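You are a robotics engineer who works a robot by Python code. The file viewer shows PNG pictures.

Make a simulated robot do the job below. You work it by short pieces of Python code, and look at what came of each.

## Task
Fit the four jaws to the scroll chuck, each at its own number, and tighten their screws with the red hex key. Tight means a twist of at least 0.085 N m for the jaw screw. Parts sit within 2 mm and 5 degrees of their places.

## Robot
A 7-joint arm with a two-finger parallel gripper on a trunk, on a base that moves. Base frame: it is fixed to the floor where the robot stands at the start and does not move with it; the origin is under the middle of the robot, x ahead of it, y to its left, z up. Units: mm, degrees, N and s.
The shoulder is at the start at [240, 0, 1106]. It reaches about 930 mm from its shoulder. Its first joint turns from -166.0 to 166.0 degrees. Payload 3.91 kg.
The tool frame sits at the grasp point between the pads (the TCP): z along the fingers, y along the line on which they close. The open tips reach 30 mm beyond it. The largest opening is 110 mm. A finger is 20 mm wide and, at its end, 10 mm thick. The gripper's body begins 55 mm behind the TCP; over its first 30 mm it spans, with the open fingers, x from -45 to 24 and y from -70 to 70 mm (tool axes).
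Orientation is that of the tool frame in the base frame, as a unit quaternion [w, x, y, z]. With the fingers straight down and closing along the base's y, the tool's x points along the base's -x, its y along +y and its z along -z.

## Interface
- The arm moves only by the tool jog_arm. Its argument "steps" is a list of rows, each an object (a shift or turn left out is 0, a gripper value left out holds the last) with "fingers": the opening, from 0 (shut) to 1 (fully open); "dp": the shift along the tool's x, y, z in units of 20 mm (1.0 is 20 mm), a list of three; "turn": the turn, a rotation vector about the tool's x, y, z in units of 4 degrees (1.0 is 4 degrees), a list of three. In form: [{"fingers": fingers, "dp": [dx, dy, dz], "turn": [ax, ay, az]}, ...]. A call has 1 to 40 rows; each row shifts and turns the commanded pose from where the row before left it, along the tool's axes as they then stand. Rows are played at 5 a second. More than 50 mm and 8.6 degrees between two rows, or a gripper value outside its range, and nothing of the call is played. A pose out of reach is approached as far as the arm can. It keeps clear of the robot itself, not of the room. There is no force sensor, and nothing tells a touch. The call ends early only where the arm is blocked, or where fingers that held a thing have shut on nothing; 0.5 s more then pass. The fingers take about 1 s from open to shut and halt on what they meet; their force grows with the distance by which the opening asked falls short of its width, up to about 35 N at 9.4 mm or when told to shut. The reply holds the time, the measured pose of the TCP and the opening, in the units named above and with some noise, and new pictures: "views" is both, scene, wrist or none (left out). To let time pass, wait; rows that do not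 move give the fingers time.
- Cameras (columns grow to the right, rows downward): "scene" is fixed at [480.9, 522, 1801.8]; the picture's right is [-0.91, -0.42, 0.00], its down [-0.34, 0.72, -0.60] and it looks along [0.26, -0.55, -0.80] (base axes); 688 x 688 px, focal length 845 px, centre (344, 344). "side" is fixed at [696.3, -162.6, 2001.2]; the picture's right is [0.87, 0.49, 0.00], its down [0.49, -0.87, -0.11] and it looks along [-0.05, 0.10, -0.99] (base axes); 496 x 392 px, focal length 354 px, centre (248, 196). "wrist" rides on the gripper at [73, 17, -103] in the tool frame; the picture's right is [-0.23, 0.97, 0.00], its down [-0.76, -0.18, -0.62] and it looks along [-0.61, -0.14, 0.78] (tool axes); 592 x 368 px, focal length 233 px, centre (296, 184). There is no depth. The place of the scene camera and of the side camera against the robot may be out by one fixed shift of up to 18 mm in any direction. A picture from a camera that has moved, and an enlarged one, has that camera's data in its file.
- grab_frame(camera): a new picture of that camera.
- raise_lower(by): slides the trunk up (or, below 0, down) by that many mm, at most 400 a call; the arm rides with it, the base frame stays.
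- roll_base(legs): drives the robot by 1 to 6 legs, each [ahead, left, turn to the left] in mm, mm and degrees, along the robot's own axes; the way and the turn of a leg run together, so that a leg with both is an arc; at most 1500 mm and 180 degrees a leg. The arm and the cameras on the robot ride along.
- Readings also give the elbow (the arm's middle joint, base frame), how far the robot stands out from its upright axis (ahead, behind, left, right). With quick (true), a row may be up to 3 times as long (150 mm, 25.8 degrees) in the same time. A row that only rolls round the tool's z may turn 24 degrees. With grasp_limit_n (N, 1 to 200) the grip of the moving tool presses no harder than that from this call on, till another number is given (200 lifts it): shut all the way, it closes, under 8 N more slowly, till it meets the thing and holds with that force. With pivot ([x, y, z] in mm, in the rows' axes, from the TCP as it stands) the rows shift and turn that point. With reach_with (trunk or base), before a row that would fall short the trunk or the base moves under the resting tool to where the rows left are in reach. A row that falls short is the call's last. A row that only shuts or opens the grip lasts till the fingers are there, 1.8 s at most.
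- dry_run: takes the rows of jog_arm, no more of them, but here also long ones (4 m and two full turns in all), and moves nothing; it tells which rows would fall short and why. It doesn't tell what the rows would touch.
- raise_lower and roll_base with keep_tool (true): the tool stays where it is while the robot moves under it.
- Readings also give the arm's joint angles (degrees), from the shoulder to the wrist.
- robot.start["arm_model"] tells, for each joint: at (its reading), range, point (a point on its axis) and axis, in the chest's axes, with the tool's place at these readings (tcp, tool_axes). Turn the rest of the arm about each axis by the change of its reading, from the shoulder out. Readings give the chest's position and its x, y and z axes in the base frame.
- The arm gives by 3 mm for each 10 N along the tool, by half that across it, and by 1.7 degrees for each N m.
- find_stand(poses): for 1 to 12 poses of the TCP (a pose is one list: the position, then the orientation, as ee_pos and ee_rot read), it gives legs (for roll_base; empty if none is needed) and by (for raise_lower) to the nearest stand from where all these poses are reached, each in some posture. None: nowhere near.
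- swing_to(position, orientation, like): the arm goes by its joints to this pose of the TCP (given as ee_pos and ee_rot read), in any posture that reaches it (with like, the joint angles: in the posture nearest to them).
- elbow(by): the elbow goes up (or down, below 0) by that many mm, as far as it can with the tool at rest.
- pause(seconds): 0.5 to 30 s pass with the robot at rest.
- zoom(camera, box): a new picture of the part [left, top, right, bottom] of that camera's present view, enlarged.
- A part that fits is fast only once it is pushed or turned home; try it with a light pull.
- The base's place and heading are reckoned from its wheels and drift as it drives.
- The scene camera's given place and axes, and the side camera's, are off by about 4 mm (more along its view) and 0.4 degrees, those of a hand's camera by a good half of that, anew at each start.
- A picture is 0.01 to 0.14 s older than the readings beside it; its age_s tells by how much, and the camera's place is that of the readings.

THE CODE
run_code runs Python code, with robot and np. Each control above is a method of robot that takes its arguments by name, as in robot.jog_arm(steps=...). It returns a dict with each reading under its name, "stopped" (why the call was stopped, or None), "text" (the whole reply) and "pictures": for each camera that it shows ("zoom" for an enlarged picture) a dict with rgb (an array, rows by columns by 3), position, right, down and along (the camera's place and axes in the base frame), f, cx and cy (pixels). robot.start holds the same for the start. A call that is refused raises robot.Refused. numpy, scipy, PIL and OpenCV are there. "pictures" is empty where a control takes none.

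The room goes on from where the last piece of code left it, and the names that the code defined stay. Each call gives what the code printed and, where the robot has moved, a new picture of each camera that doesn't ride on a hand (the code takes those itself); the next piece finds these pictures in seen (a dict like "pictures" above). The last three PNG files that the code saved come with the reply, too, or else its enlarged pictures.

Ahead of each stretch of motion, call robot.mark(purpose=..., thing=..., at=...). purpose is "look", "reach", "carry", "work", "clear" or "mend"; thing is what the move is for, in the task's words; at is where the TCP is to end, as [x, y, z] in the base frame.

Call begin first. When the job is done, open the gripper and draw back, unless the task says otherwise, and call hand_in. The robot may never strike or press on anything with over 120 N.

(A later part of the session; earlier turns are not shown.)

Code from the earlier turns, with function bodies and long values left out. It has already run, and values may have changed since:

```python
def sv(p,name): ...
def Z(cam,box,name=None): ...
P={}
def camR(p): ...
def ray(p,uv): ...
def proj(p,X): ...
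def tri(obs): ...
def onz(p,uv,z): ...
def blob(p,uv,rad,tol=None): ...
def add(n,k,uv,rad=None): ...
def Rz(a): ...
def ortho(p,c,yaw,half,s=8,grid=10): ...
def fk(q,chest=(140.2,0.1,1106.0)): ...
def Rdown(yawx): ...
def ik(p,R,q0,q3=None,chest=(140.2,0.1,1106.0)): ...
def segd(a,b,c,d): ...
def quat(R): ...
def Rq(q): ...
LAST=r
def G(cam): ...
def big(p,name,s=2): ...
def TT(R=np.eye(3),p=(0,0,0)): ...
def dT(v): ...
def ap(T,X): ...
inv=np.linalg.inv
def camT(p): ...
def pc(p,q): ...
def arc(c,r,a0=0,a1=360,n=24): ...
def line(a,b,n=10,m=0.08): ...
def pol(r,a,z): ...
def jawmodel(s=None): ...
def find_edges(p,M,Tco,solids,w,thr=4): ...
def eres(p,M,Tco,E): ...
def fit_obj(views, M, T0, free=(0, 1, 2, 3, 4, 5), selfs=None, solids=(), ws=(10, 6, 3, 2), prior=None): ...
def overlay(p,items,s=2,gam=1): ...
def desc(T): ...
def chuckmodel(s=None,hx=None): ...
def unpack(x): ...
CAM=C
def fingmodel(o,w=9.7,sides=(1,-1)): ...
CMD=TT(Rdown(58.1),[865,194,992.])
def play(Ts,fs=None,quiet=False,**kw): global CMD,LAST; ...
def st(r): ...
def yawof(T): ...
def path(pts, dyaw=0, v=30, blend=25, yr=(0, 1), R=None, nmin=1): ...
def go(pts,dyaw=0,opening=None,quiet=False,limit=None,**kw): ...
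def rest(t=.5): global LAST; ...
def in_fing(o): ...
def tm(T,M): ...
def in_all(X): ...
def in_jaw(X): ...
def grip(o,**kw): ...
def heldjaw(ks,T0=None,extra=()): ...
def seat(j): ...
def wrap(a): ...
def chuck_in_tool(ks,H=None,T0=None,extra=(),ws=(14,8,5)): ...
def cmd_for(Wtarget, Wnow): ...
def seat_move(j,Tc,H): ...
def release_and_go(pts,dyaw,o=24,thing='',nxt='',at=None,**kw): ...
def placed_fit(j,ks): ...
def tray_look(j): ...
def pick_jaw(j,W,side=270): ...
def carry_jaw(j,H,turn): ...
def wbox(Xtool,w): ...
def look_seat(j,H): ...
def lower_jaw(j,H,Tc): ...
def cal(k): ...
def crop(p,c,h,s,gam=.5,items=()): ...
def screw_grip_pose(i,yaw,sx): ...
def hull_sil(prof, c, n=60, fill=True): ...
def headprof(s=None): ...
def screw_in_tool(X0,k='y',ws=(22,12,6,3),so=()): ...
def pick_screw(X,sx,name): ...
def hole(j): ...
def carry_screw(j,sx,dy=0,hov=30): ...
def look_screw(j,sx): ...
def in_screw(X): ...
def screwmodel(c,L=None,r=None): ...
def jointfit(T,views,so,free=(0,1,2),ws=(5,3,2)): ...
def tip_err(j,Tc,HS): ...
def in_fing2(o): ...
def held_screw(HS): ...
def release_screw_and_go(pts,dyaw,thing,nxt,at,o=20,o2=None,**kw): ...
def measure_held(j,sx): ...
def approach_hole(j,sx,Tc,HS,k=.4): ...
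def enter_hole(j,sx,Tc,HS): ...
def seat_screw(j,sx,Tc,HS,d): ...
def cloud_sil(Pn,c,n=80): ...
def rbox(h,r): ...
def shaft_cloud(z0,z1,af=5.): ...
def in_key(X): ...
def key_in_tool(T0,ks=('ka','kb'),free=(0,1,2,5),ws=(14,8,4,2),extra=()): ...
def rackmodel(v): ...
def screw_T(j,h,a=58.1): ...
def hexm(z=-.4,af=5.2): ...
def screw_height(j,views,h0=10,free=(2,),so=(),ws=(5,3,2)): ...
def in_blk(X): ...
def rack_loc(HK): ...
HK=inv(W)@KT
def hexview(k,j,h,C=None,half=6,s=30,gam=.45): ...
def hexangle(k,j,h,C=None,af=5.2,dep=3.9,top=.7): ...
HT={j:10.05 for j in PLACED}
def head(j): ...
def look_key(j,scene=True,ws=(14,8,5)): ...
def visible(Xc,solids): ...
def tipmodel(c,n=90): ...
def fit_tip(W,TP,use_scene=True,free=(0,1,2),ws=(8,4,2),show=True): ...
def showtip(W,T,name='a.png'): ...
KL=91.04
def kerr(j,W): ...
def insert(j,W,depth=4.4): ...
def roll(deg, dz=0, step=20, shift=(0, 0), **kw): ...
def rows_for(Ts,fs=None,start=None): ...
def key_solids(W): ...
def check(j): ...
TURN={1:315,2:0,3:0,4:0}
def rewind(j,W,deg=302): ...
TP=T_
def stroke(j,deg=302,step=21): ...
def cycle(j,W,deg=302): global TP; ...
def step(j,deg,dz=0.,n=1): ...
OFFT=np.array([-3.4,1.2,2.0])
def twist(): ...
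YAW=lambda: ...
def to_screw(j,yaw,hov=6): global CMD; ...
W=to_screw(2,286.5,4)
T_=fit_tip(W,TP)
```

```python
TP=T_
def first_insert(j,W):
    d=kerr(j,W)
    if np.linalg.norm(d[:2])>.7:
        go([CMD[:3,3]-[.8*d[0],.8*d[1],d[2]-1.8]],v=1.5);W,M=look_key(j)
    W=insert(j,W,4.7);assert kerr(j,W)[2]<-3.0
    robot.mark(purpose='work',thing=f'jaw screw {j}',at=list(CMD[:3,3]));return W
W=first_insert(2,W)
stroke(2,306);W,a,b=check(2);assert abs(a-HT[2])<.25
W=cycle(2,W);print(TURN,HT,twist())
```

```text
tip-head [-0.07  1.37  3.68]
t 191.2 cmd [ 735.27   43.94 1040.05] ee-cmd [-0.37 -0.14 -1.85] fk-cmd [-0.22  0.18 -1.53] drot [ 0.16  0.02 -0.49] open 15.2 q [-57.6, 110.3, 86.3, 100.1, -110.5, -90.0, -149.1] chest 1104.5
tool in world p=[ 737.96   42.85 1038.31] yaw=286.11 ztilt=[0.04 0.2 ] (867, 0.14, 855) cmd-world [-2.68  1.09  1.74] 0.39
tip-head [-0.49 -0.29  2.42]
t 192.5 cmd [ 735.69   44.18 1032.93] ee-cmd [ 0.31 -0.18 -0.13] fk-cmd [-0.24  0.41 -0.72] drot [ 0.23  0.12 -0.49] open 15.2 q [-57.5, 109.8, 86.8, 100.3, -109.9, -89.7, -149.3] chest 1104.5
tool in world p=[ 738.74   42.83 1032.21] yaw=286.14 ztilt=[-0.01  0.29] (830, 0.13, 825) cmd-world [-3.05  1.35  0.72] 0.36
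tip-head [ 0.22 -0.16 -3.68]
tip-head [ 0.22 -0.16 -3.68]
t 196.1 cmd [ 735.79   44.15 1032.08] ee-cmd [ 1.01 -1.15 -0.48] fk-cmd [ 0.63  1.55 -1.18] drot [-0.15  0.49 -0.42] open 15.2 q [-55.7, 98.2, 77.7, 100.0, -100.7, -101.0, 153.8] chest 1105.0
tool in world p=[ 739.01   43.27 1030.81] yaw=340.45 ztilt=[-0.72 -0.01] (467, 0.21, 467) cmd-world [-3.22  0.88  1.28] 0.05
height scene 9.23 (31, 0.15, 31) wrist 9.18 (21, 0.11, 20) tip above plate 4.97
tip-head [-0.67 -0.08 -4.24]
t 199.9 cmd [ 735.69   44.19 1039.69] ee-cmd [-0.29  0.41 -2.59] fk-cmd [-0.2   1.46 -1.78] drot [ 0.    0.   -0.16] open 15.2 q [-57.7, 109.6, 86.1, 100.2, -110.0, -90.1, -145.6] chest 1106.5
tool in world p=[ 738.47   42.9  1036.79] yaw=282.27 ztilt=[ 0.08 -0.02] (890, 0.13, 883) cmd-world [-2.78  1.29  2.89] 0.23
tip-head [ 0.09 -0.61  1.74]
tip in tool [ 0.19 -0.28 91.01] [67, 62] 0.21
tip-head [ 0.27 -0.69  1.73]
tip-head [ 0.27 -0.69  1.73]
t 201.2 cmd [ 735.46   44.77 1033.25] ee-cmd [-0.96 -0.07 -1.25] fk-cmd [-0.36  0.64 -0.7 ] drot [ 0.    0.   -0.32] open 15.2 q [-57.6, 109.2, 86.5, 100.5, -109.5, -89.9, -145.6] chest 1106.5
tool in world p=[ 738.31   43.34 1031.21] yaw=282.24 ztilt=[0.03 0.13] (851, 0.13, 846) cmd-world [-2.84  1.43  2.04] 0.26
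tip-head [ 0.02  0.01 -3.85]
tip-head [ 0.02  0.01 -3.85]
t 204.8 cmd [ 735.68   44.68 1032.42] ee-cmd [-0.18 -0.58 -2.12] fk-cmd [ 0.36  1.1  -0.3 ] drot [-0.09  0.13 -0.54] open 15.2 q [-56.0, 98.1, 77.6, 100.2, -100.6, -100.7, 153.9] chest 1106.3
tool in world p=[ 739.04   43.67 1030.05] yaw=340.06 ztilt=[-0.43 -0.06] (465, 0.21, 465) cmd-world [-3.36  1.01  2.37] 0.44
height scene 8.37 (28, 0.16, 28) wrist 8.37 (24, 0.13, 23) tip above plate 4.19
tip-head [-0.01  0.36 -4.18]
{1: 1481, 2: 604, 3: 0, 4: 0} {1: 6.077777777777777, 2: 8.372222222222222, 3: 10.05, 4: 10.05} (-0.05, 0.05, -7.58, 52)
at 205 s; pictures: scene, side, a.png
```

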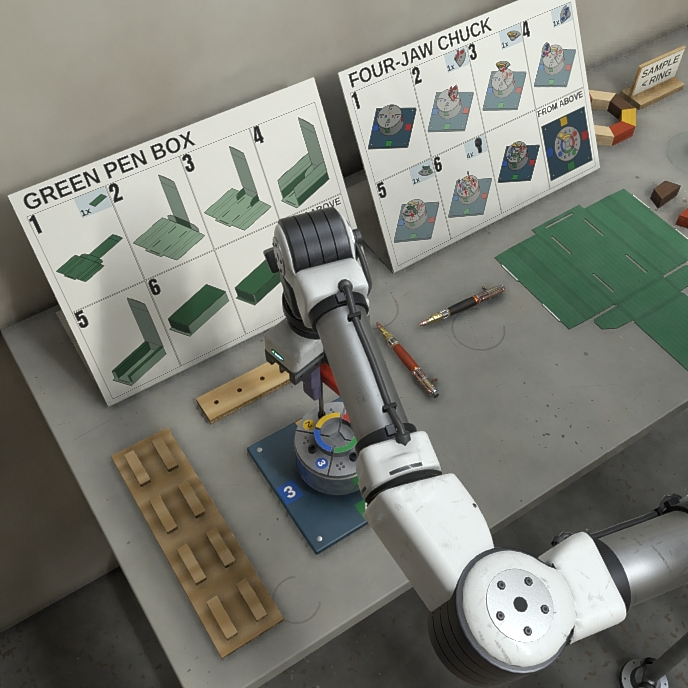

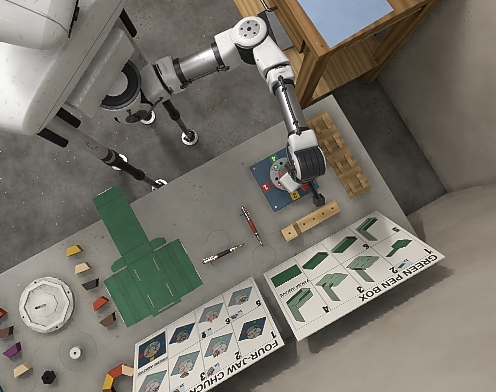

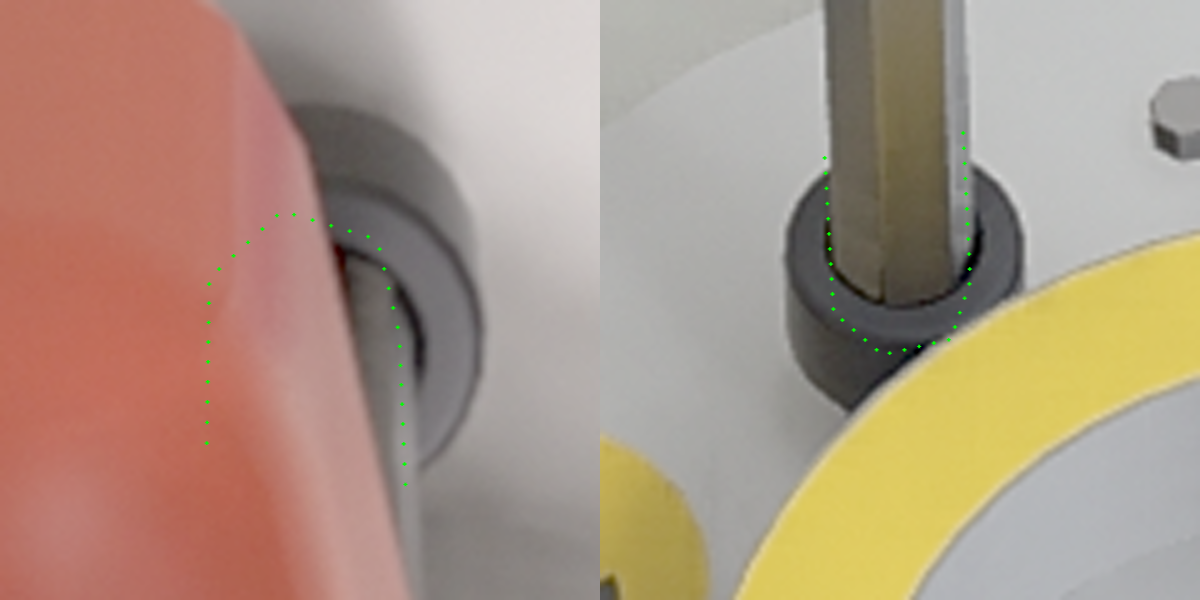

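```python
def finish(j,W,upto=1430):
    W=cycle(j,W,0);stroke(j,upto-TURN[j]+2);t0=twist();print('base',t0,TURN[j]);assert t0[0]>-.3
    first=True
    while True:
        assert LAST['joint angles'][6]<158
        tw=step(j,10,-.3 if first else 0);first=False
        if tw<-.3 or LAST['opening']>15.45: break
    extra=(tw+.88)/.052
    if extra>1.5: step(j,round(extra),n=2)
    HT[j]=6.1;W,a,b=check(j);return W
for i in range(2): W=cycle(2,W)
W=finish(2,W)
```

```text
t 208.7 cmd [ 735.46   44.77 1038.86] ee-cmd [ 1.04 -0.07 -2.36] fk-cmd [ 0.5   1.22 -2.11] drot [ 0.25 -0.05 -0.16] open 15.2 q [-57.7, 109.6, 86.2, 100.3, -109.7, -90.1, -145.6] chest 1106.2
tool in world p=[ 738.18   43.21 1035.54] yaw=282.30 ztilt=[0.19 0.32] (888, 0.14, 883) cmd-world [-2.71  1.56  3.31] 0.2
tip-head [0.14 0.17 1.32]
tip in tool [ 0.13  0.02 90.98] [66, 61] 0.3
tip-head [-0.17  0.16  1.35]
tip-head [-0.17  0.16  1.35]
t 210.0 cmd [ 735.61   44.64 1032.81] ee-cmd [-0.31 -0.34 -1.81] fk-cmd [ 0.33  0.78 -1.08] drot [ 0.18 -0.14 -0.41] open 15.2 q [-57.6, 109.1, 86.5, 100.5, -109.3, -89.9, -145.6] chest 1106.2
tool in world p=[ 738.59   43.17 1030.37] yaw=282.22 ztilt=[0.11 0.28] (855, 0.12, 850) cmd-world [-2.98  1.47  2.44] 0.28
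tip-head [ 0.12  0.07 -3.83]
tip-head [ 0.12  0.07 -3.83]
t 213.5 cmd [ 735.61   44.54 1031.97] ee-cmd [ 0.29 -0.44 -1.07] fk-cmd [ 0.43  0.81 -0.89] drot [ 0.02  0.11 -0.42] open 15.2 q [-56.0, 98.1, 77.8, 100.4, -100.4, -100.5, 153.6] chest 1106.8
tool in world p=[ 738.89   43.47 1029.13] yaw=340.28 ztilt=[-0.36  0.07] (460, 0.2, 460) cmd-world [-3.29  1.07  2.83] 0.22
height scene 7.57 (28, 0.14, 28) wrist 7.57 (23, 0.07, 23) tip above plate 3.31
tip-head [-0.2   0.09 -4.23]
t 217.3 cmd [ 735.61   44.64 1038.02] ee-cmd [ 1.69 -0.74 -3.12] fk-cmd [ 0.93  0.2  -2.78] drot [ 0.14  0.18 -0.32] open 15.2 q [-57.4, 109.6, 86.5, 100.0, -110.0, -90.1, -145.4] chest 1106.0
tool in world p=[ 738.78   42.79 1033.84] yaw=282.17 ztilt=[-0.09  0.14] (878, 0.13, 872) cmd-world [-3.17  1.85  4.18] 0.33
tip-head [-0.01 -0.54  0.48]
tip in tool [ 0.44 -0.34 91.1 ] [63, 61] 0.51
tip-head [ 0.4  -0.77  0.36]
tip-head [ 0.4  -0.77  0.36]
t 218.7 cmd [ 735.26   45.29 1032.97] ee-cmd [ 0.24 -0.39 -2.87] fk-cmd [ 0.65  0.3  -2.  ] drot [-0.02  0.16 -0.41] open 15.2 q [-57.6, 109.2, 86.7, 100.4, -109.6, -89.8, -145.4] chest 1106.0
tool in world p=[ 738.67   43.6  1029.62] yaw=282.18 ztilt=[-0.08  0.06] (860, 0.12, 857) cmd-world [-3.41  1.69  3.34] 0.32
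tip-head [ 0.33 -0.09 -3.86]
tip-head [ 0.33 -0.09 -3.86]
t 222.3 cmd [ 735.56   45.04 1032.13] ee-cmd [-0.26  0.06 -3.73] fk-cmd [ 0.24 -0.58 -2.79] drot [-0.26 -0.19 -0.42] open 15.2 q [-56.3, 98.0, 77.8, 100.7, -100.4, -100.0, 153.7] chest 1105.9
tool in world p=[ 738.72   44.15 1028.37] yaw=340.19 ztilt=[-0.04 -0.24] (449, 0.2, 449) cmd-world [-3.16  0.89  3.76] 0.31
height scene 6.75 (27, 0.18, 27) wrist 6.77 (27, 0.23, 26) tip above plate 2.42
tip-head [ 0.54  0.52 -4.28]
t 226.1 cmd [ 735.26   45.29 1037.19] ee-cmd [-1.56  0.01 -2.89] fk-cmd [ 0.1   0.05 -2.32] drot [ 0.    0.   -0.64] open 15.2 q [-57.8, 109.5, 86.3, 100.3, -109.9, -90.0, -145.1] chest 1105.5
tool in world p=[ 737.86   44.18 1033.88] yaw=281.86 ztilt=[-0.04  0.12] (879, 0.13, 873) cmd-world [-2.6   1.11  3.3 ] 0.64
tip-head [-0.43  0.59  1.23]
tip in tool [ 0.07  0.14 90.99] [71, 61] 0.45
tip-head [-0.97  0.85  1.34]
tip-head [-0.97  0.85  1.34]
t 226.8 cmd [ 735.99   44.65 1037.19] ee-cmd [ 0.01 -0.45 -4.89] fk-cmd [ 0.53 -0.17 -3.83] drot [ 0.    0.   -0.64] open 15.2 q [-57.5, 109.4, 86.5, 100.1, -109.8, -90.0, -145.1] chest 1105.4
tool in world p=[ 739.34   43.38 1032.96] yaw=282.02 ztilt=[-0.04  0.11] (865, 0.13, 859) cmd-world [-3.36  1.27  4.23] 0.48
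tip-head [0.52 0.05 0.42]
t 228.1 cmd [ 735.55   44.61 1032.07] ee-cmd [ 0.35  0.79 -3.17] fk-cmd [ 0.24 -0.66 -2.99] drot [ 0.    0.   -0.64] open 15.2 q [-57.5, 109.1, 86.8, 100.5, -109.4, -89.7, -145.3] chest 1105.5
tool in world p=[ 738.88   43.27 1028.69] yaw=282.02 ztilt=[-0.01  0.12] (849, 0.13, 844) cmd-world [-3.33  1.34  3.38] 0.48
tip-head [ 0.09 -0.05 -3.85]
tip-head [ 0.09 -0.05 -3.85]
t 230.8 cmd [ 735.46   44.54 1031.43] ee-cmd [-0.56 -0.24 -3.13] fk-cmd [ 0.83  0.34 -2.56] drot [-0.16  0.31 -0.4 ] open 15.2 q [-56.3, 99.5, 79.1, 100.2, -101.7, -99.0, 80.1] chest 1105.4
base (-0.3, -0.11, -7.62, 45) 1430
Traceback (most recent call last):
  File "code79", line 12, in <module>
    W=finish(2,W)
  File "code79", line 2, in finish
    W=cycle(j,W,0);stroke(j,upto-TURN[j]+2);t0=twist();print('base',t0,TURN[j]);assert t0[0]>-.3
                                                                                       ^^^^^^^^^
AssertionError
at 231 s; pictures: scene, side, a.png
```

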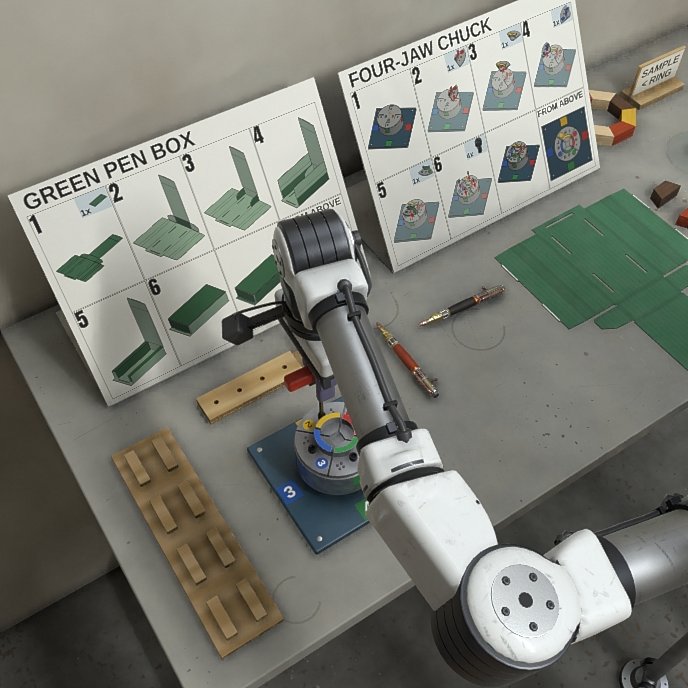

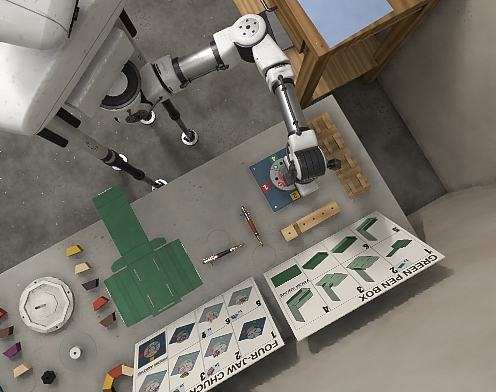

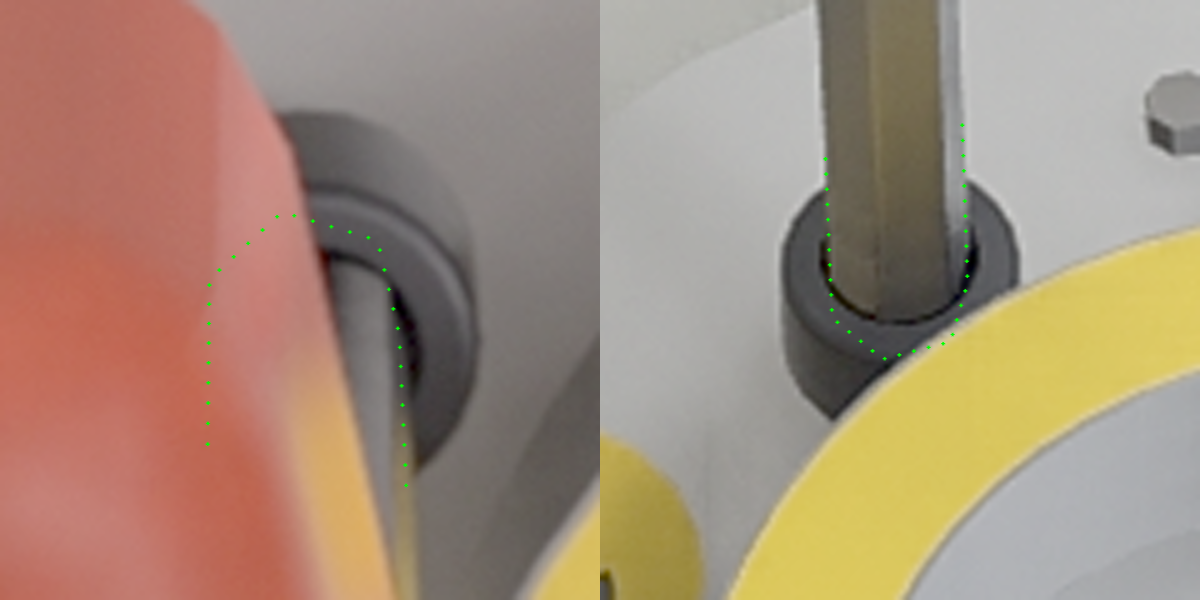

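```python
def snug(j,base):
    first=True
    while True:
        assert LAST['joint angles'][6]<158
        tw=step(j,10,-.3 if first else 0);first=False
        if tw<base-.25 or LAST['opening']>15.45: break
        base=max(base,tw)
    extra=(tw-base+.82)/.052
    if extra>1.5: step(j,round(extra),n=2)
    HT[j]=6.1;W,a,b=check(j);return W
W=snug(2,-.3)
```

```text
turn 1440 h 6.05 twist (-0.2, 0.09, -7.66, 46) open 15.2 lag -0.6 q7 90.2
turn 1450 h 6.02 twist (-0.23, -0.09, -7.6, 52) open 15.2 lag -0.53 q7 99.8
turn 1460 h 5.99 twist (-0.34, -0.15, -7.62, 45) open 15.2 lag 0.1 q7 109.2
turn 1470 h 5.97 twist (-0.7, -0.34, -7.69, 48) open 15.5 lag -0.02 q7 119.2
turn 1476 h 5.95 twist (-1.16, -0.95, -7.63, 44) open 15.5 lag 0.22 q7 125.1
tool in world p=[ 739.08   43.76 1027.76] yaw=9.06 ztilt=[-0.23 -0.24] (552, 0.28, 549) cmd-world [-3.62  0.78  3.24] -0.56
height scene 6.1 (26, 0.14, 26) wrist 6.17 (24, 0.14, 24) tip above plate 1.93
tip-head [ 0.15 -0.18 -4.17]
at 234 s; pictures: scene, side, a.png
```

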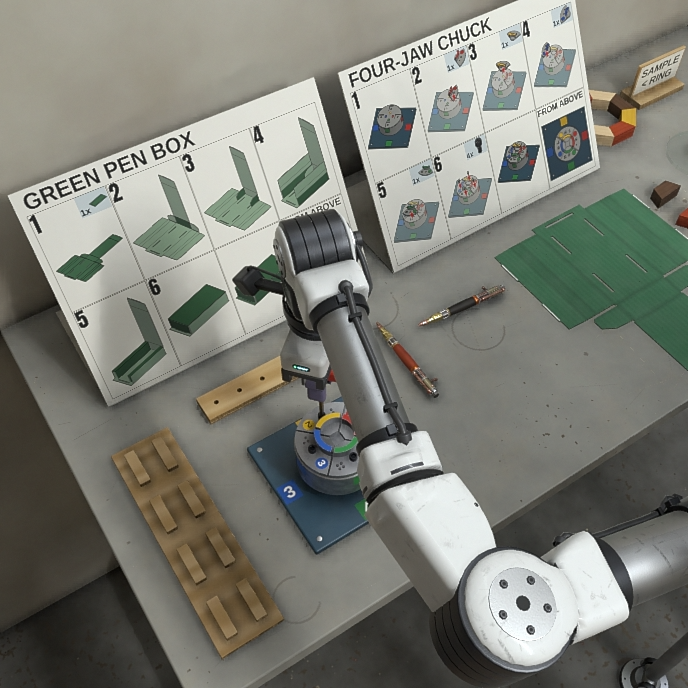

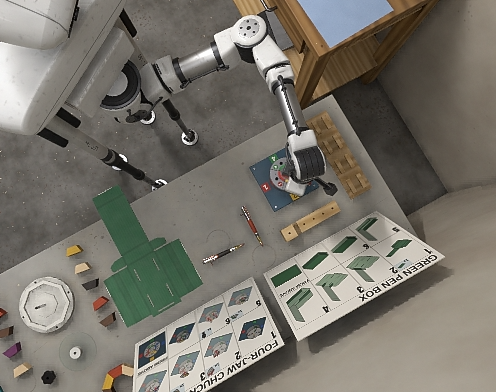

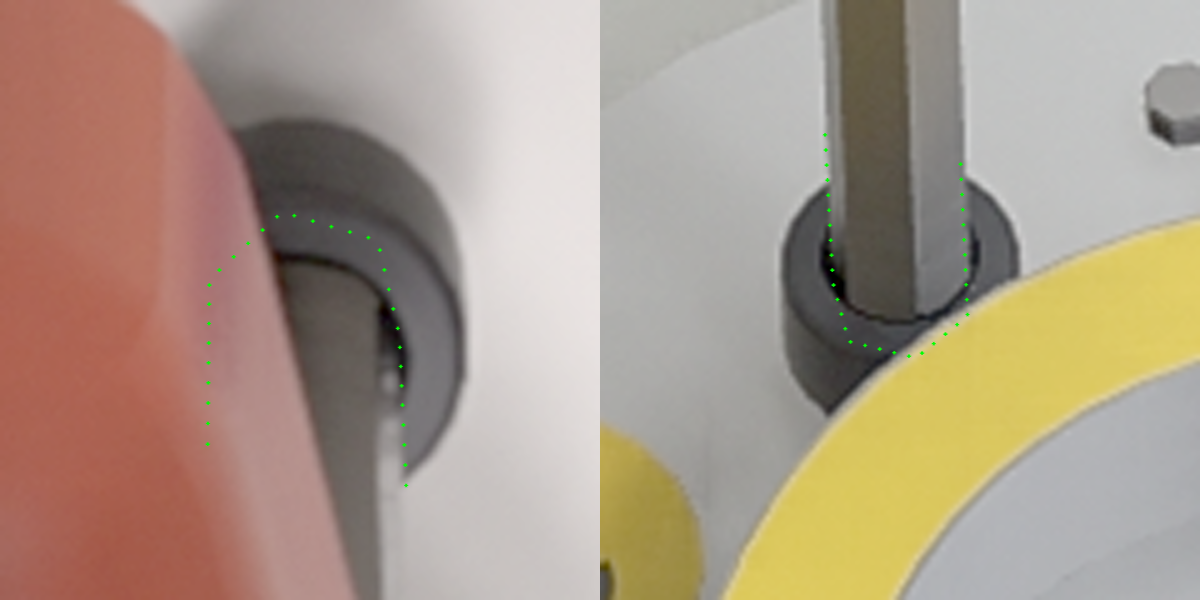

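```python
OFFT=np.array([-3.1,1.2,3.5])
_rew=rewind
def rewind(j,W,deg=302):
    OFFT[2]=max(CMD[2,3]-W[2,3]+.7,min(OFFT[2],2.5))
    return _rew(j,W,deg)
W=to_screw(3,298.5,4);T_=fit_tip(W,TP);print(twist())
for j in(1,2):print('screw',j,screw_height(j,[(P['s8'],CAM['s'])],6.1),hexangle('s8',j,6.1,dep=3.7))
sv(P['s8'],'b.png')
```

```text
t 241.6 cmd [ 724.4    92.88 1043.43] ee-cmd [ 1.    1.02 -3.33] fk-cmd [ 0.96  1.41 -3.19] drot [-0.04  0.16 -0.6 ] open 14.9 q [-63.7, 110.0, 85.9, 100.6, -110.5, -90.4, -155.7] chest 1106.3
tool in world p=[ 728.23   91.85 1039.35] yaw=297.97 ztilt=[-0.24  0.03] (1238, 0.16, 1232) cmd-world [-3.82  1.02  4.08] 0.53
tip-head [0.34 0.22 3.47]
tip in tool [-0.08  0.03 90.67] [64, 60] 0.34
(-0.43, -0.22, -7.63, 54)
screw 1 (array([34.95,  0.  ,  6.99]), (1, 0.0, 1)) (np.float64(19.0), 10, -3)
screw 2 (array([34.95,  0.  ,  6.62]), (2, 0.0, 2)) (np.float64(22.0), 42, 26)
at 242 s; pictures: scene, side, a.png, b.png
```

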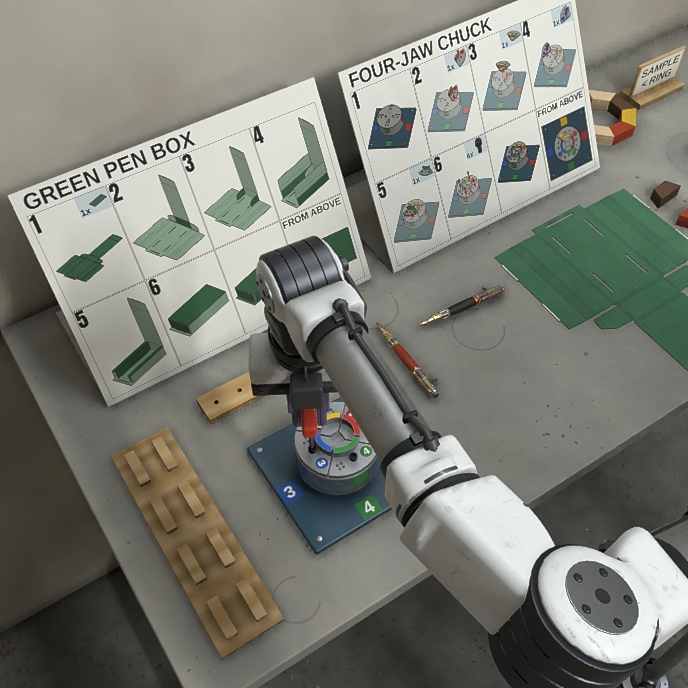

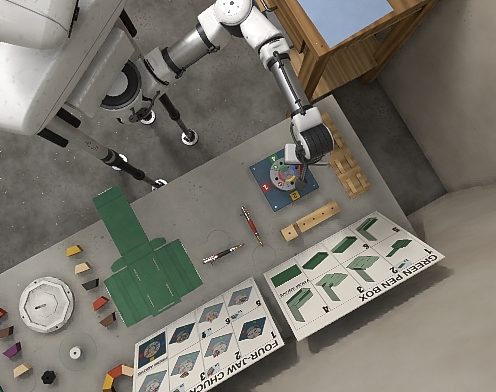

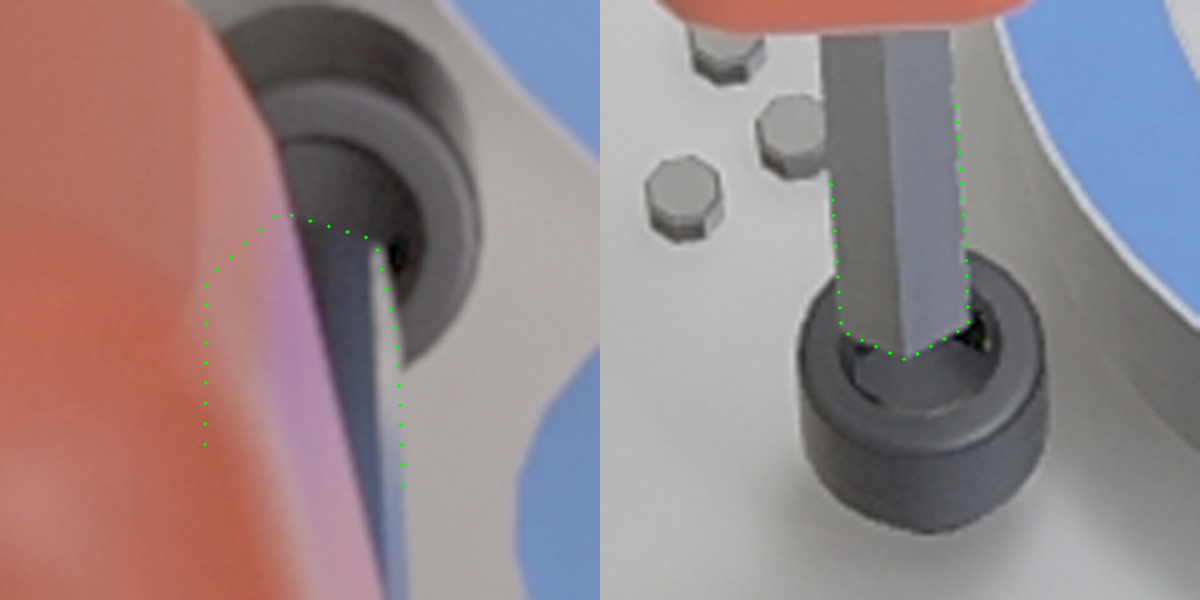

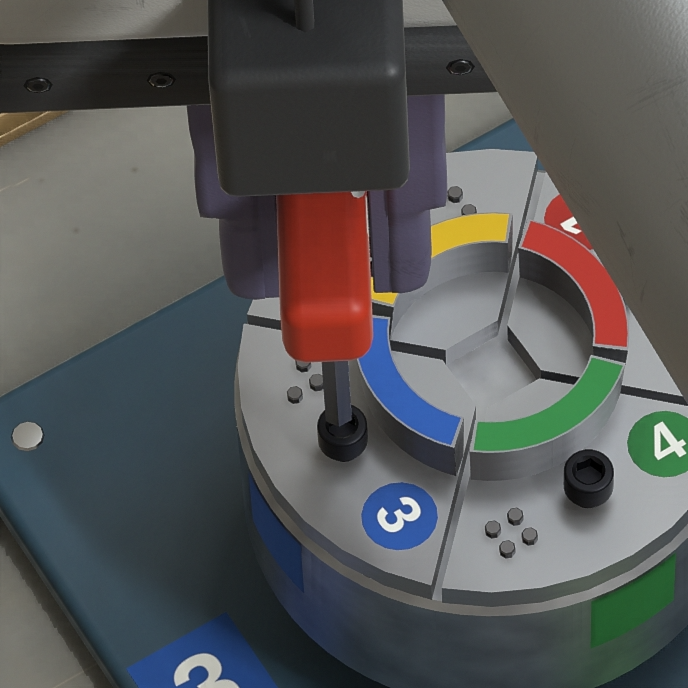

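```python
TP=T_
W=first_insert(3,W)
stroke(3,314);W,a,b=check(3);assert abs(a-HT[3])<.25 or abs(b-HT[3])<.25
for i in range(3): W=cycle(3,W)
print(TURN,HT,twist())
```

```text
tip-head [0.37 0.4  3.79]
tip-head [0.37 0.4  3.79]
t 242.7 cmd [ 724.09   92.54 1034.94] ee-cmd [ 0.81 -0.04 -3.34] fk-cmd [ 0.79  0.53 -1.62] drot [-0.04  0.16 -0.6 ] open 14.9 q [-63.7, 109.4, 86.3, 101.2, -109.8, -89.8, -155.8] chest 1106.4
tool in world p=[ 727.77   91.53 1031.92] yaw=297.93 ztilt=[-0.14  0.02] (1192, 0.17, 1185) cmd-world [-3.68  1.01  3.02] 0.57
tip-head [ 0.06  0.07 -3.64]
tip-head [ 0.06  0.07 -3.64]
t 246.3 cmd [ 724.04   92.57 1034.07] ee-cmd [ 0.56  0.23 -2.17] fk-cmd [ 0.26  1.   -2.63] drot [ 0.13  0.1  -0.48] open 14.9 q [-61.9, 97.0, 76.6, 101.4, -99.7, -101.8, 154.7] chest 1106.1
tool in world p=[ 727.4    91.25 1030.8 ] yaw=344.24 ztilt=[-0.21  0.17] (1107, 0.35, 1071) cmd-world [-3.36  1.33  3.27] 0.26
height scene 9.22 (48, 0.22, 48) wrist 9.08 (24, 0.23, 24) tip above plate 5.29
tip-head [-0.42 -0.05 -3.89]
t 250.1 cmd [ 724.08   92.53 1041.64] ee-cmd [ 1.52 -0.23 -4.84] fk-cmd [ 1.91 -1.18 -4.11] drot [-0.09  0.07 -0.49] open 14.9 q [-63.6, 108.7, 85.1, 100.8, -109.5, -91.1, -144.2] chest 1105.6
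tool in world p=[ 728.12   91.13 1036.72] yaw=286.11 ztilt=[-0.11 -0.11] (1243, 0.15, 1230) cmd-world [-4.04  1.4   4.92] 0.39
tip-head [ 0.48 -0.54  2.02]
tip in tool [ 0.73 -0.02 91.62] [64, 61] 0.79
Traceback (most recent call last):
  File "code82", line 4, in <module>
    for i in range(3): W=cycle(3,W)
                         ~~~~~^^^^^
  File "code69", line 5, in cycle
    else: showtip(W,T_);raise RuntimeError('tip moved')
                        ^^^^^^^^^^^^^^^^^^^^^^^^^^^^^^^
RuntimeError: tip moved
at 250 s; pictures: scene, side, a.png
```

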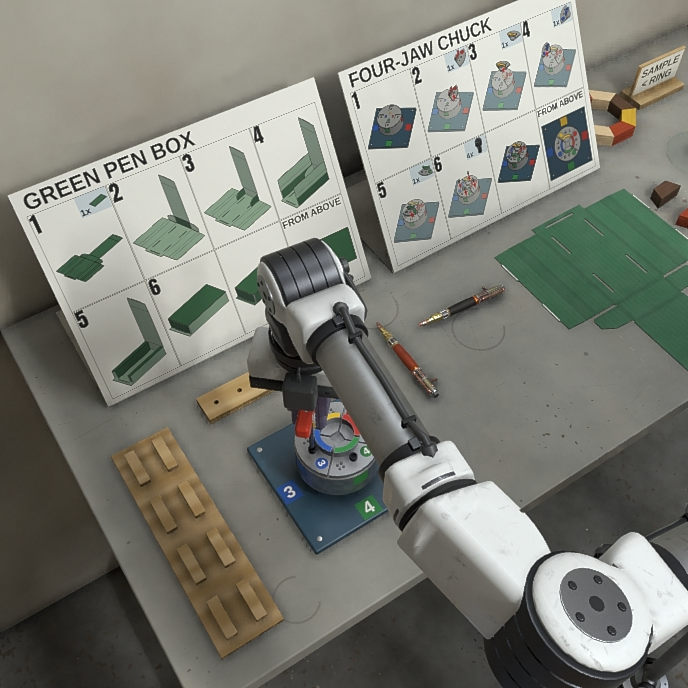

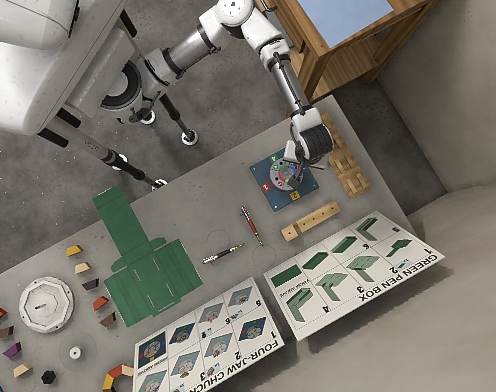

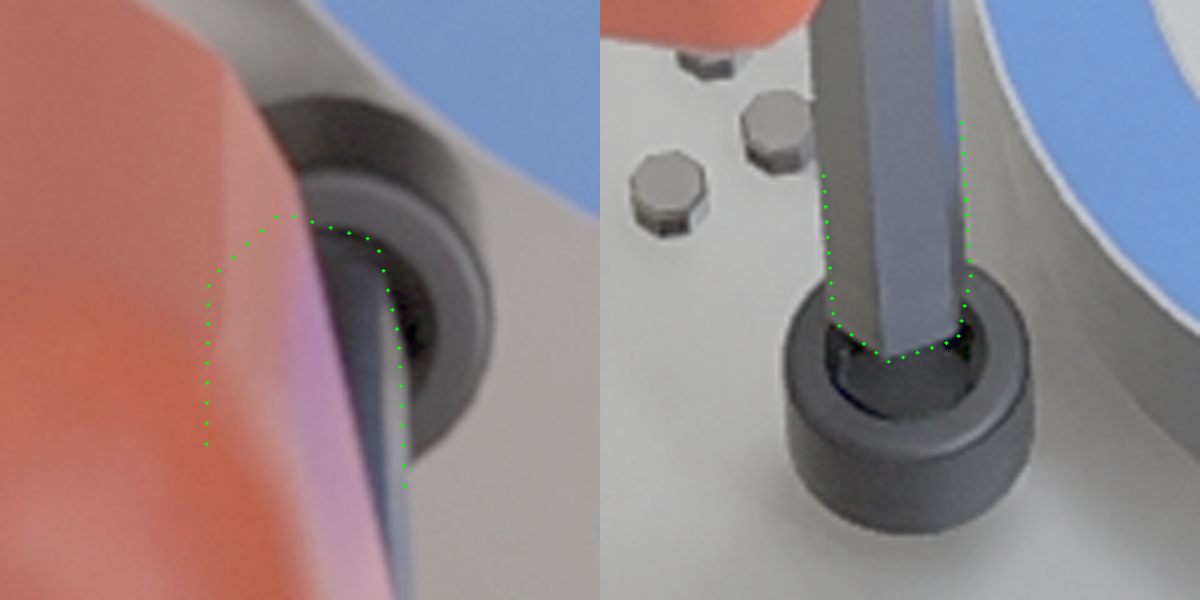

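```python
_ft=fit_tip
def fit_tip(W,TP,show=True):
    C=inv(W)@CAM['s'];T=TP.copy();T[2,3]=90.9
    T,e=fit_obj([(P['s8'],C)],tipmodel((inv(T)@C)[:3,3]),T,(0,1),None,[(in_key,HK)],ws=(6,3,2));print('tip in tool',T[:3,3],e)
    if show: showtip(W,T)
    return T
T_=fit_tip(W,TP);print(ap(W,T_[:3,3])-head(3))
for j in (3,4): placed_fit(j,('s8',))
```

```text
tip in tool [ 0.24 -0.5  90.9 ] (55, 0.38, 41)
[ 0.03  0.38 -4.13]
placed 3 p=[-0.28 -0.34  0.  ] yaw=0.16 ztilt=[0. 0.] hole [34.72 -0.25  0.  ] (161, 0.1, 157)
placed 4 p=[-0.33  0.08  0.  ] yaw=359.94 ztilt=[0. 0.] hole [34.67  0.04  0.  ] (139, 0.08, 135)
at 250 s; pictures: a.png
```

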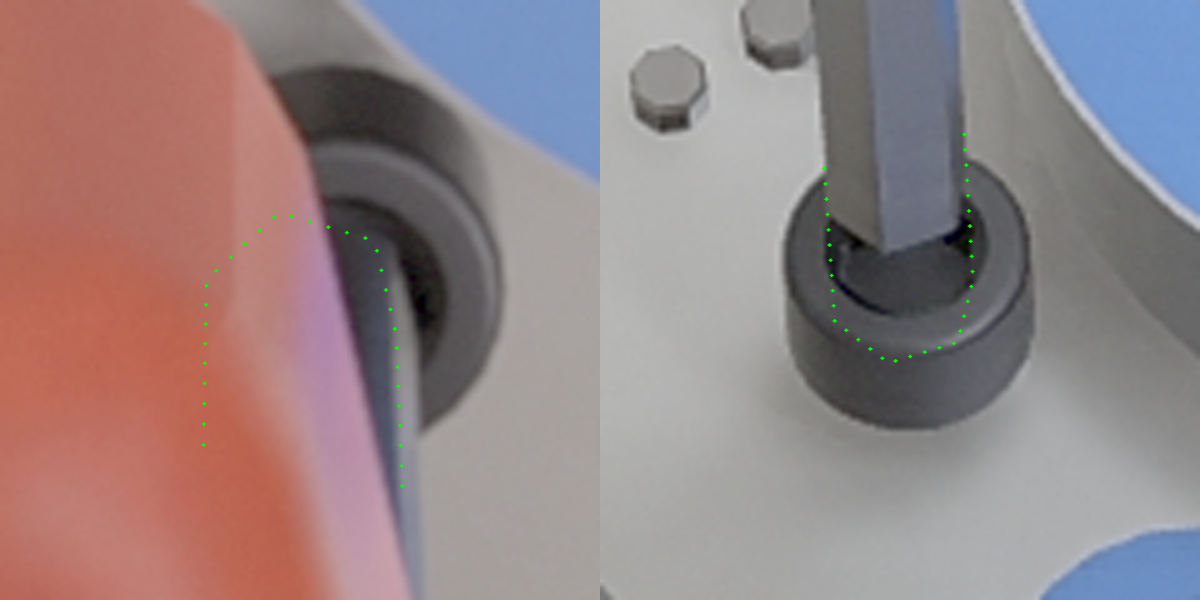

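```python
W,M=look_key(3);T_=fit_tip(W,TP);print(ap(W,T_[:3,3])-head(3))
```

```text
tool in world p=[ 728.12   91.13 1036.72] yaw=286.11 ztilt=[-0.11 -0.11] (1242, 0.15, 1229) cmd-world [-4.04  1.4   4.92] 0.39
tip in tool [ 0.43 -0.12 90.9 ] (62, 0.12, 60)
[ 0.77 -0.98  1.79]
at 250 s; pictures: a.png
```

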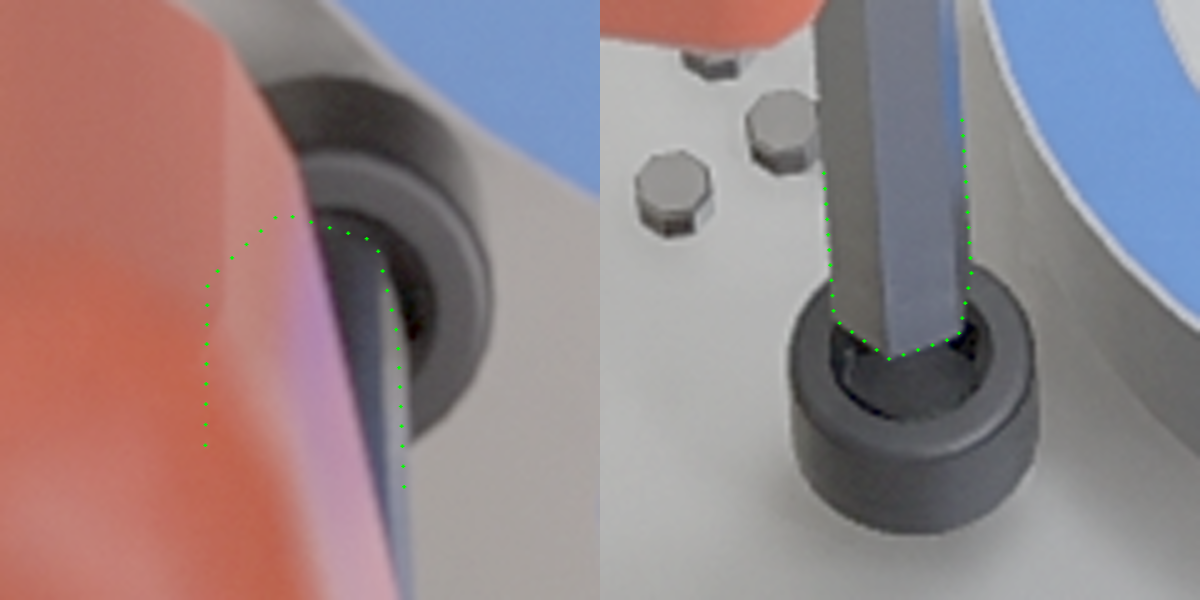

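```python
TP=T_
def insert(j,W,depth=4.7):
    d=kerr(j,W);assert np.linalg.norm(d[:2])<1.6
    pe=CMD[:3,3]-d*[.85,.85,1];R1=CMD[:3,:3].copy();h=d[2]
    zs=(h-.5,h*.3,-1,-2.7,-depth) if np.linalg.norm(d[:2])<.9 else (h-.1,h-.6,h*.3,-1,-2.7,-depth)
    play([TT(R1,pe+[0,0,z]) for z in zs]);W,M=look_key(j);showtip(W,TP);return W
def cycle(j,W,deg=302):
    global TP
    W=rewind(j,W);T_=fit_tip(W,TP,show=False)
    if np.linalg.norm(T_[:3,3]-TP[:3,3])<1.0: TP=T_
    else: showtip(W,T_);raise RuntimeError('tip moved')
    W=insert(j,W,4.7);assert kerr(j,W)[2]<-3.0
    if deg: stroke(j,deg);W,a,b=check(j);assert min(abs(a-HT[j]),abs(b-HT[j]))<.25
    return W
W=insert(3,W);assert kerr(3,W)[2]<-3
stroke(3);W,a,b=check(3)
for i in range(2): W=cycle(3,W)
print(TURN,HT,twist())
```

```text
tip-head [ 0.77 -0.98  1.79]
t 251.6 cmd [ 723.42   93.36 1035.14] ee-cmd [ 0.68  0.24 -2.74] fk-cmd [ 1.76 -0.32 -3.1 ] drot [-0.09  0.07 -0.72] open 14.9 q [-63.9, 108.2, 85.4, 101.3, -108.9, -90.7, -144.1] chest 1105.7
tool in world p=[ 727.27   91.98 1030.96] yaw=285.90 ztilt=[-0.04 -0.14] (1223, 0.16, 1209) cmd-world [-3.85  1.38  4.19] 0.6
tip-head [ 0.04 -0.18 -3.97]
t 255.2 cmd [ 723.59   93.1  1034.3 ] ee-cmd [ 1.21 -0.6  -3.1 ] fk-cmd [ 1.28 -1.35 -3.22] drot [-0.11  0.02 -0.83] open 14.9 q [-62.0, 97.2, 76.8, 101.4, -100.0, -101.4, 155.0] chest 1106.0
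tool in world p=[ 727.45   91.53 1029.96] yaw=343.90 ztilt=[-0.17 -0.  ] (1107, 0.34, 1081) cmd-world [-3.87  1.57  4.34] 0.6
height scene 8.39 (47, 0.24, 47) wrist 8.22 (25, 0.26, 25) tip above plate 4.22
tip-head [ 0.22 -0.02 -4.13]
t 259.2 cmd [ 723.42   93.36 1041.87] ee-cmd [-0.12 -0.66 -4.67] fk-cmd [ 1.16  0.2  -4.49] drot [-0.12  0.23 -0.49] open 14.9 q [-63.9, 108.8, 85.2, 101.0, -109.5, -91.1, -144.1] chest 1106.0
tool in world p=[ 726.96   92.4  1036.33] yaw=285.98 ztilt=[-0.13 -0.03] (1237, 0.16, 1222) cmd-world [-3.54  0.96  5.55] 0.52
tip-head [-0.43  0.43  2.23]
tip in tool [ 0.31 -0.13 90.9 ] (59, 0.15, 58)
tip-head [-0.46  0.54  2.23]
t 260.4 cmd [ 723.81   92.9  1034.94] ee-cmd [ 1.49 -0.4  -4.14] fk-cmd [ 1.17 -0.47 -3.93] drot [-0.02  0.16 -0.56] open 14.9 q [-63.7, 108.3, 85.7, 101.3, -108.9, -90.7, -144.3] chest 1106.1
tool in world p=[ 727.7   91.6 1030.1] yaw=285.99 ztilt=[-0.21  0.05] (1226, 0.17, 1211) cmd-world [-3.89  1.3   4.84] 0.51
tip-head [ 0.16 -0.14 -3.99]
t 263.9 cmd [ 723.96   92.72 1034.1 ] ee-cmd [ 0.44  0.18 -3.3 ] fk-cmd [ 1.38 -0.11 -4.24] drot [-0.07  0.36 -0.83] open 14.9 q [-61.9, 97.1, 76.9, 101.1, -100.0, -101.6, 155.1] chest 1105.7
tool in world p=[ 727.81   91.64 1029.12] yaw=344.15 ztilt=[-0.43 -0.06] (1092, 0.34, 1051) cmd-world [-3.86  1.08  4.98] 0.35
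height scene 7.59 (48, 0.23, 48) wrist 7.45 (25, 0.31, 25) tip above plate 3.37
tip-head [ 0.05  0.02 -4.14]
t 267.7 cmd [ 723.81   92.9  1041.68] ee-cmd [ 1.69 -1.   -4.58] fk-cmd [ 1.03  0.37 -4.5 ] drot [-0.16 -0.02 -0.56] open 14.9 q [-63.8, 108.6, 85.1, 101.1, -109.2, -91.0, -144.1] chest 1106.4
tool in world p=[ 727.37   91.92 1035.47] yaw=285.93 ztilt=[-0.06 -0.06] (1236, 0.15, 1220) cmd-world [-3.56  0.98  6.21] 0.57
tip-head [0.08 0.01 2.21]
tip in tool [ 0.36 -0.03 90.9 ] (57, 0.15, 57)
tip-head [ 0.   -0.06  2.21]
t 269.0 cmd [ 723.81   92.95 1034.77] ee-cmd [ 0.29  0.85 -5.67] fk-cmd [ 0.33  0.59 -4.87] drot [-0.23 -0.12 -0.81] open 14.9 q [-63.9, 108.0, 85.6, 101.6, -108.6, -90.5, -144.2] chest 1106.5
tool in world p=[ 727.17   91.73 1029.23] yaw=285.79 ztilt=[ 0.07 -0.03] (1223, 0.16, 1208) cmd-world [-3.36  1.22  5.54] 0.71
tip-head [ 0.   -0.21 -4.03]
t 272.6 cmd [ 723.9    92.72 1033.93] ee-cmd [ 0.9  -0.12 -4.83] fk-cmd [ 0.2   0.6  -4.46] drot [ 0.    0.   -0.48] open 14.9 q [-62.2, 97.2, 77.0, 101.7, -99.8, -101.1, 154.8] chest 1106.0
tool in world p=[ 727.04   91.49 1028.38] yaw=344.16 ztilt=[0.05 0.06] (1081, 0.34, 1049) cmd-world [-3.14  1.23  5.56] 0.34
height scene 6.74 (48, 0.23, 48) wrist 6.65 (25, 0.33, 25) tip above plate 2.64
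tip-head [ 0.06 -0.02 -4.05]
{1: 1481, 2: 1476, 3: 1212, 4: 0} {1: 6.077777777777777, 2: 6.1, 3: 6.683333333333334, 4: 10.05} (-0.25, -0.08, -7.61, 55)
at 273 s; pictures: scene, side, a.png
```

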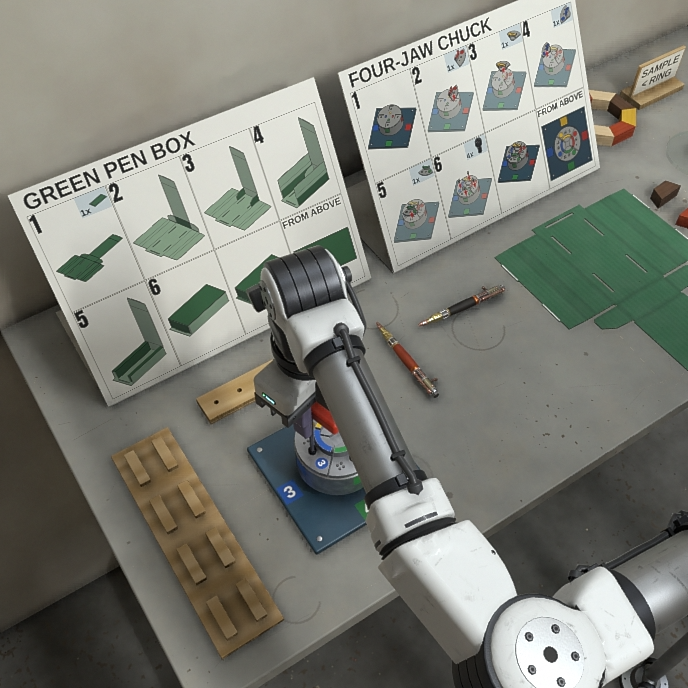

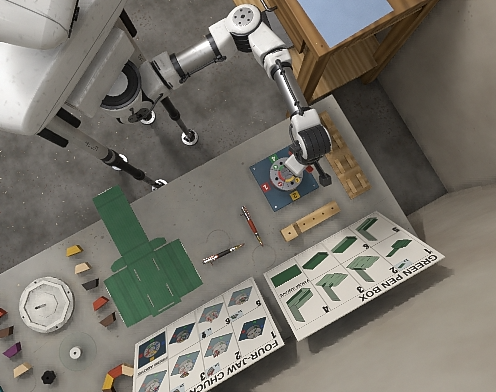

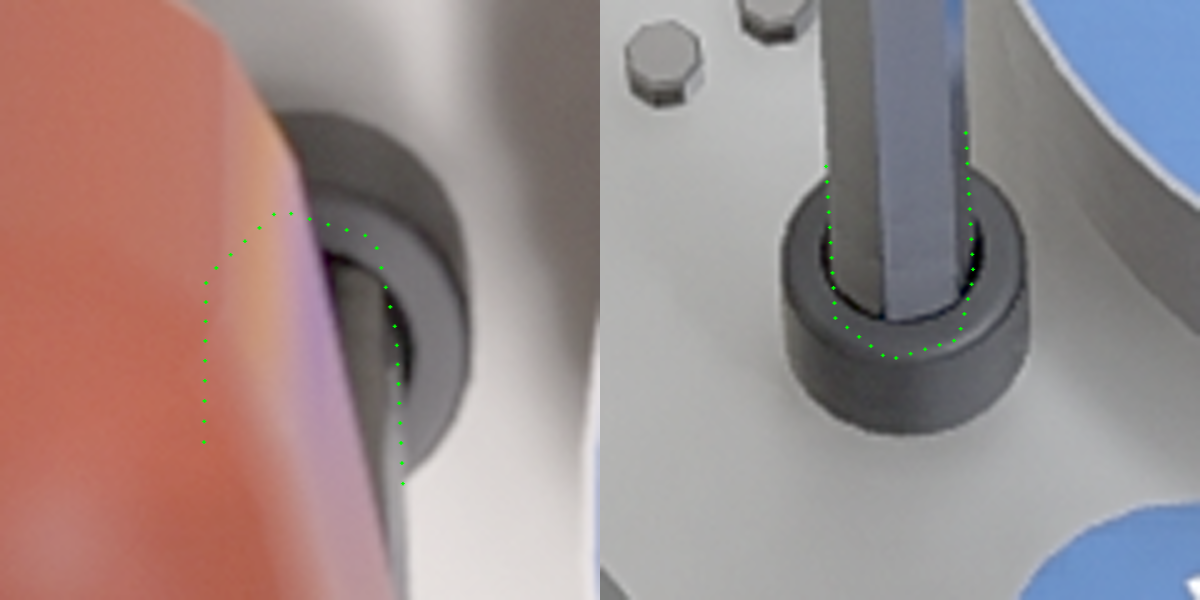

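```python
W=cycle(3,W,0);stroke(3,1443-TURN[3]+2);t0=twist();print('base',t0,TURN[3])
W=snug(3,t0[0])
```

```text
t 276.5 cmd [ 723.81   92.95 1041.42] ee-cmd [ 0.59  0.15 -5.72] fk-cmd [ 0.6   1.23 -5.56] drot [-0.25  0.05 -0.4 ] open 14.9 q [-64.0, 108.8, 85.4, 101.2, -109.5, -90.6, -144.1] chest 1106.2
tool in world p=[ 727.43   92.12 1034.58] yaw=285.92 ztilt=[-0.02 -0.17] (1235, 0.15, 1220) cmd-world [-3.61  0.84  6.84] 0.58
tip-head [ 0.11 -0.04  2.15]
tip in tool [ 0.37 -0.06 90.9 ] (61, 0.1, 60)
tip-head [ 0.14 -0.04  2.15]
t 277.7 cmd [ 723.69   92.99 1034.57] ee-cmd [ 1.11  0.61 -4.97] fk-cmd [ 0.69  0.67 -4.62] drot [-0.25  0.05 -0.49] open 14.9 q [-64.0, 108.3, 85.8, 101.6, -108.9, -90.1, -144.2] chest 1106.3
tool in world p=[ 727.23   92.1  1028.4 ] yaw=285.96 ztilt=[ 0.04 -0.21] (1223, 0.16, 1206) cmd-world [-3.53  0.88  6.17] 0.54
tip-head [ 0.05 -0.12 -4.03]
t 280.8 cmd [ 723.81   92.75 1033.92] ee-cmd [ 1.29  0.35 -4.82] fk-cmd [ 0.83  0.66 -4.94] drot [-0.15  0.31 -0.88] open 14.9 q [-62.3, 98.2, 78.0, 101.3, -100.9, -100.1, 86.5] chest 1106.4
base (-0.3, 0.13, -7.72, 52) 1443
turn 1453 h 6.01 twist (-0.32, -0.06, -7.65, 41) open 14.9 lag -0.54 q7 95.9
turn 1463 h 5.99 twist (-0.49, -0.28, -7.63, 52) open 14.9 lag -0.51 q7 105.8
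turn 1473 h 5.96 twist (-1.04, -0.71, -7.68, 52) open 15.4 lag -0.07 q7 115.9
turn 1475 h 5.95 twist (-1.11, -0.75, -7.69, 52) open 15.4 lag -0.18 q7 118.0
tool in world p=[ 727.68   91.54 1027.82] yaw=21.45 ztilt=[-0.28 -0.14] (813, 0.29, 808) cmd-world [-3.87  1.22  5.72] 0.05
height scene 6.17 (47, 0.18, 47) wrist 6.33 (24, 0.36, 24) tip above plate 2.07
tip-head [ 0.14 -0.05 -4.03]
at 283 s; pictures: scene, side, a.png
```

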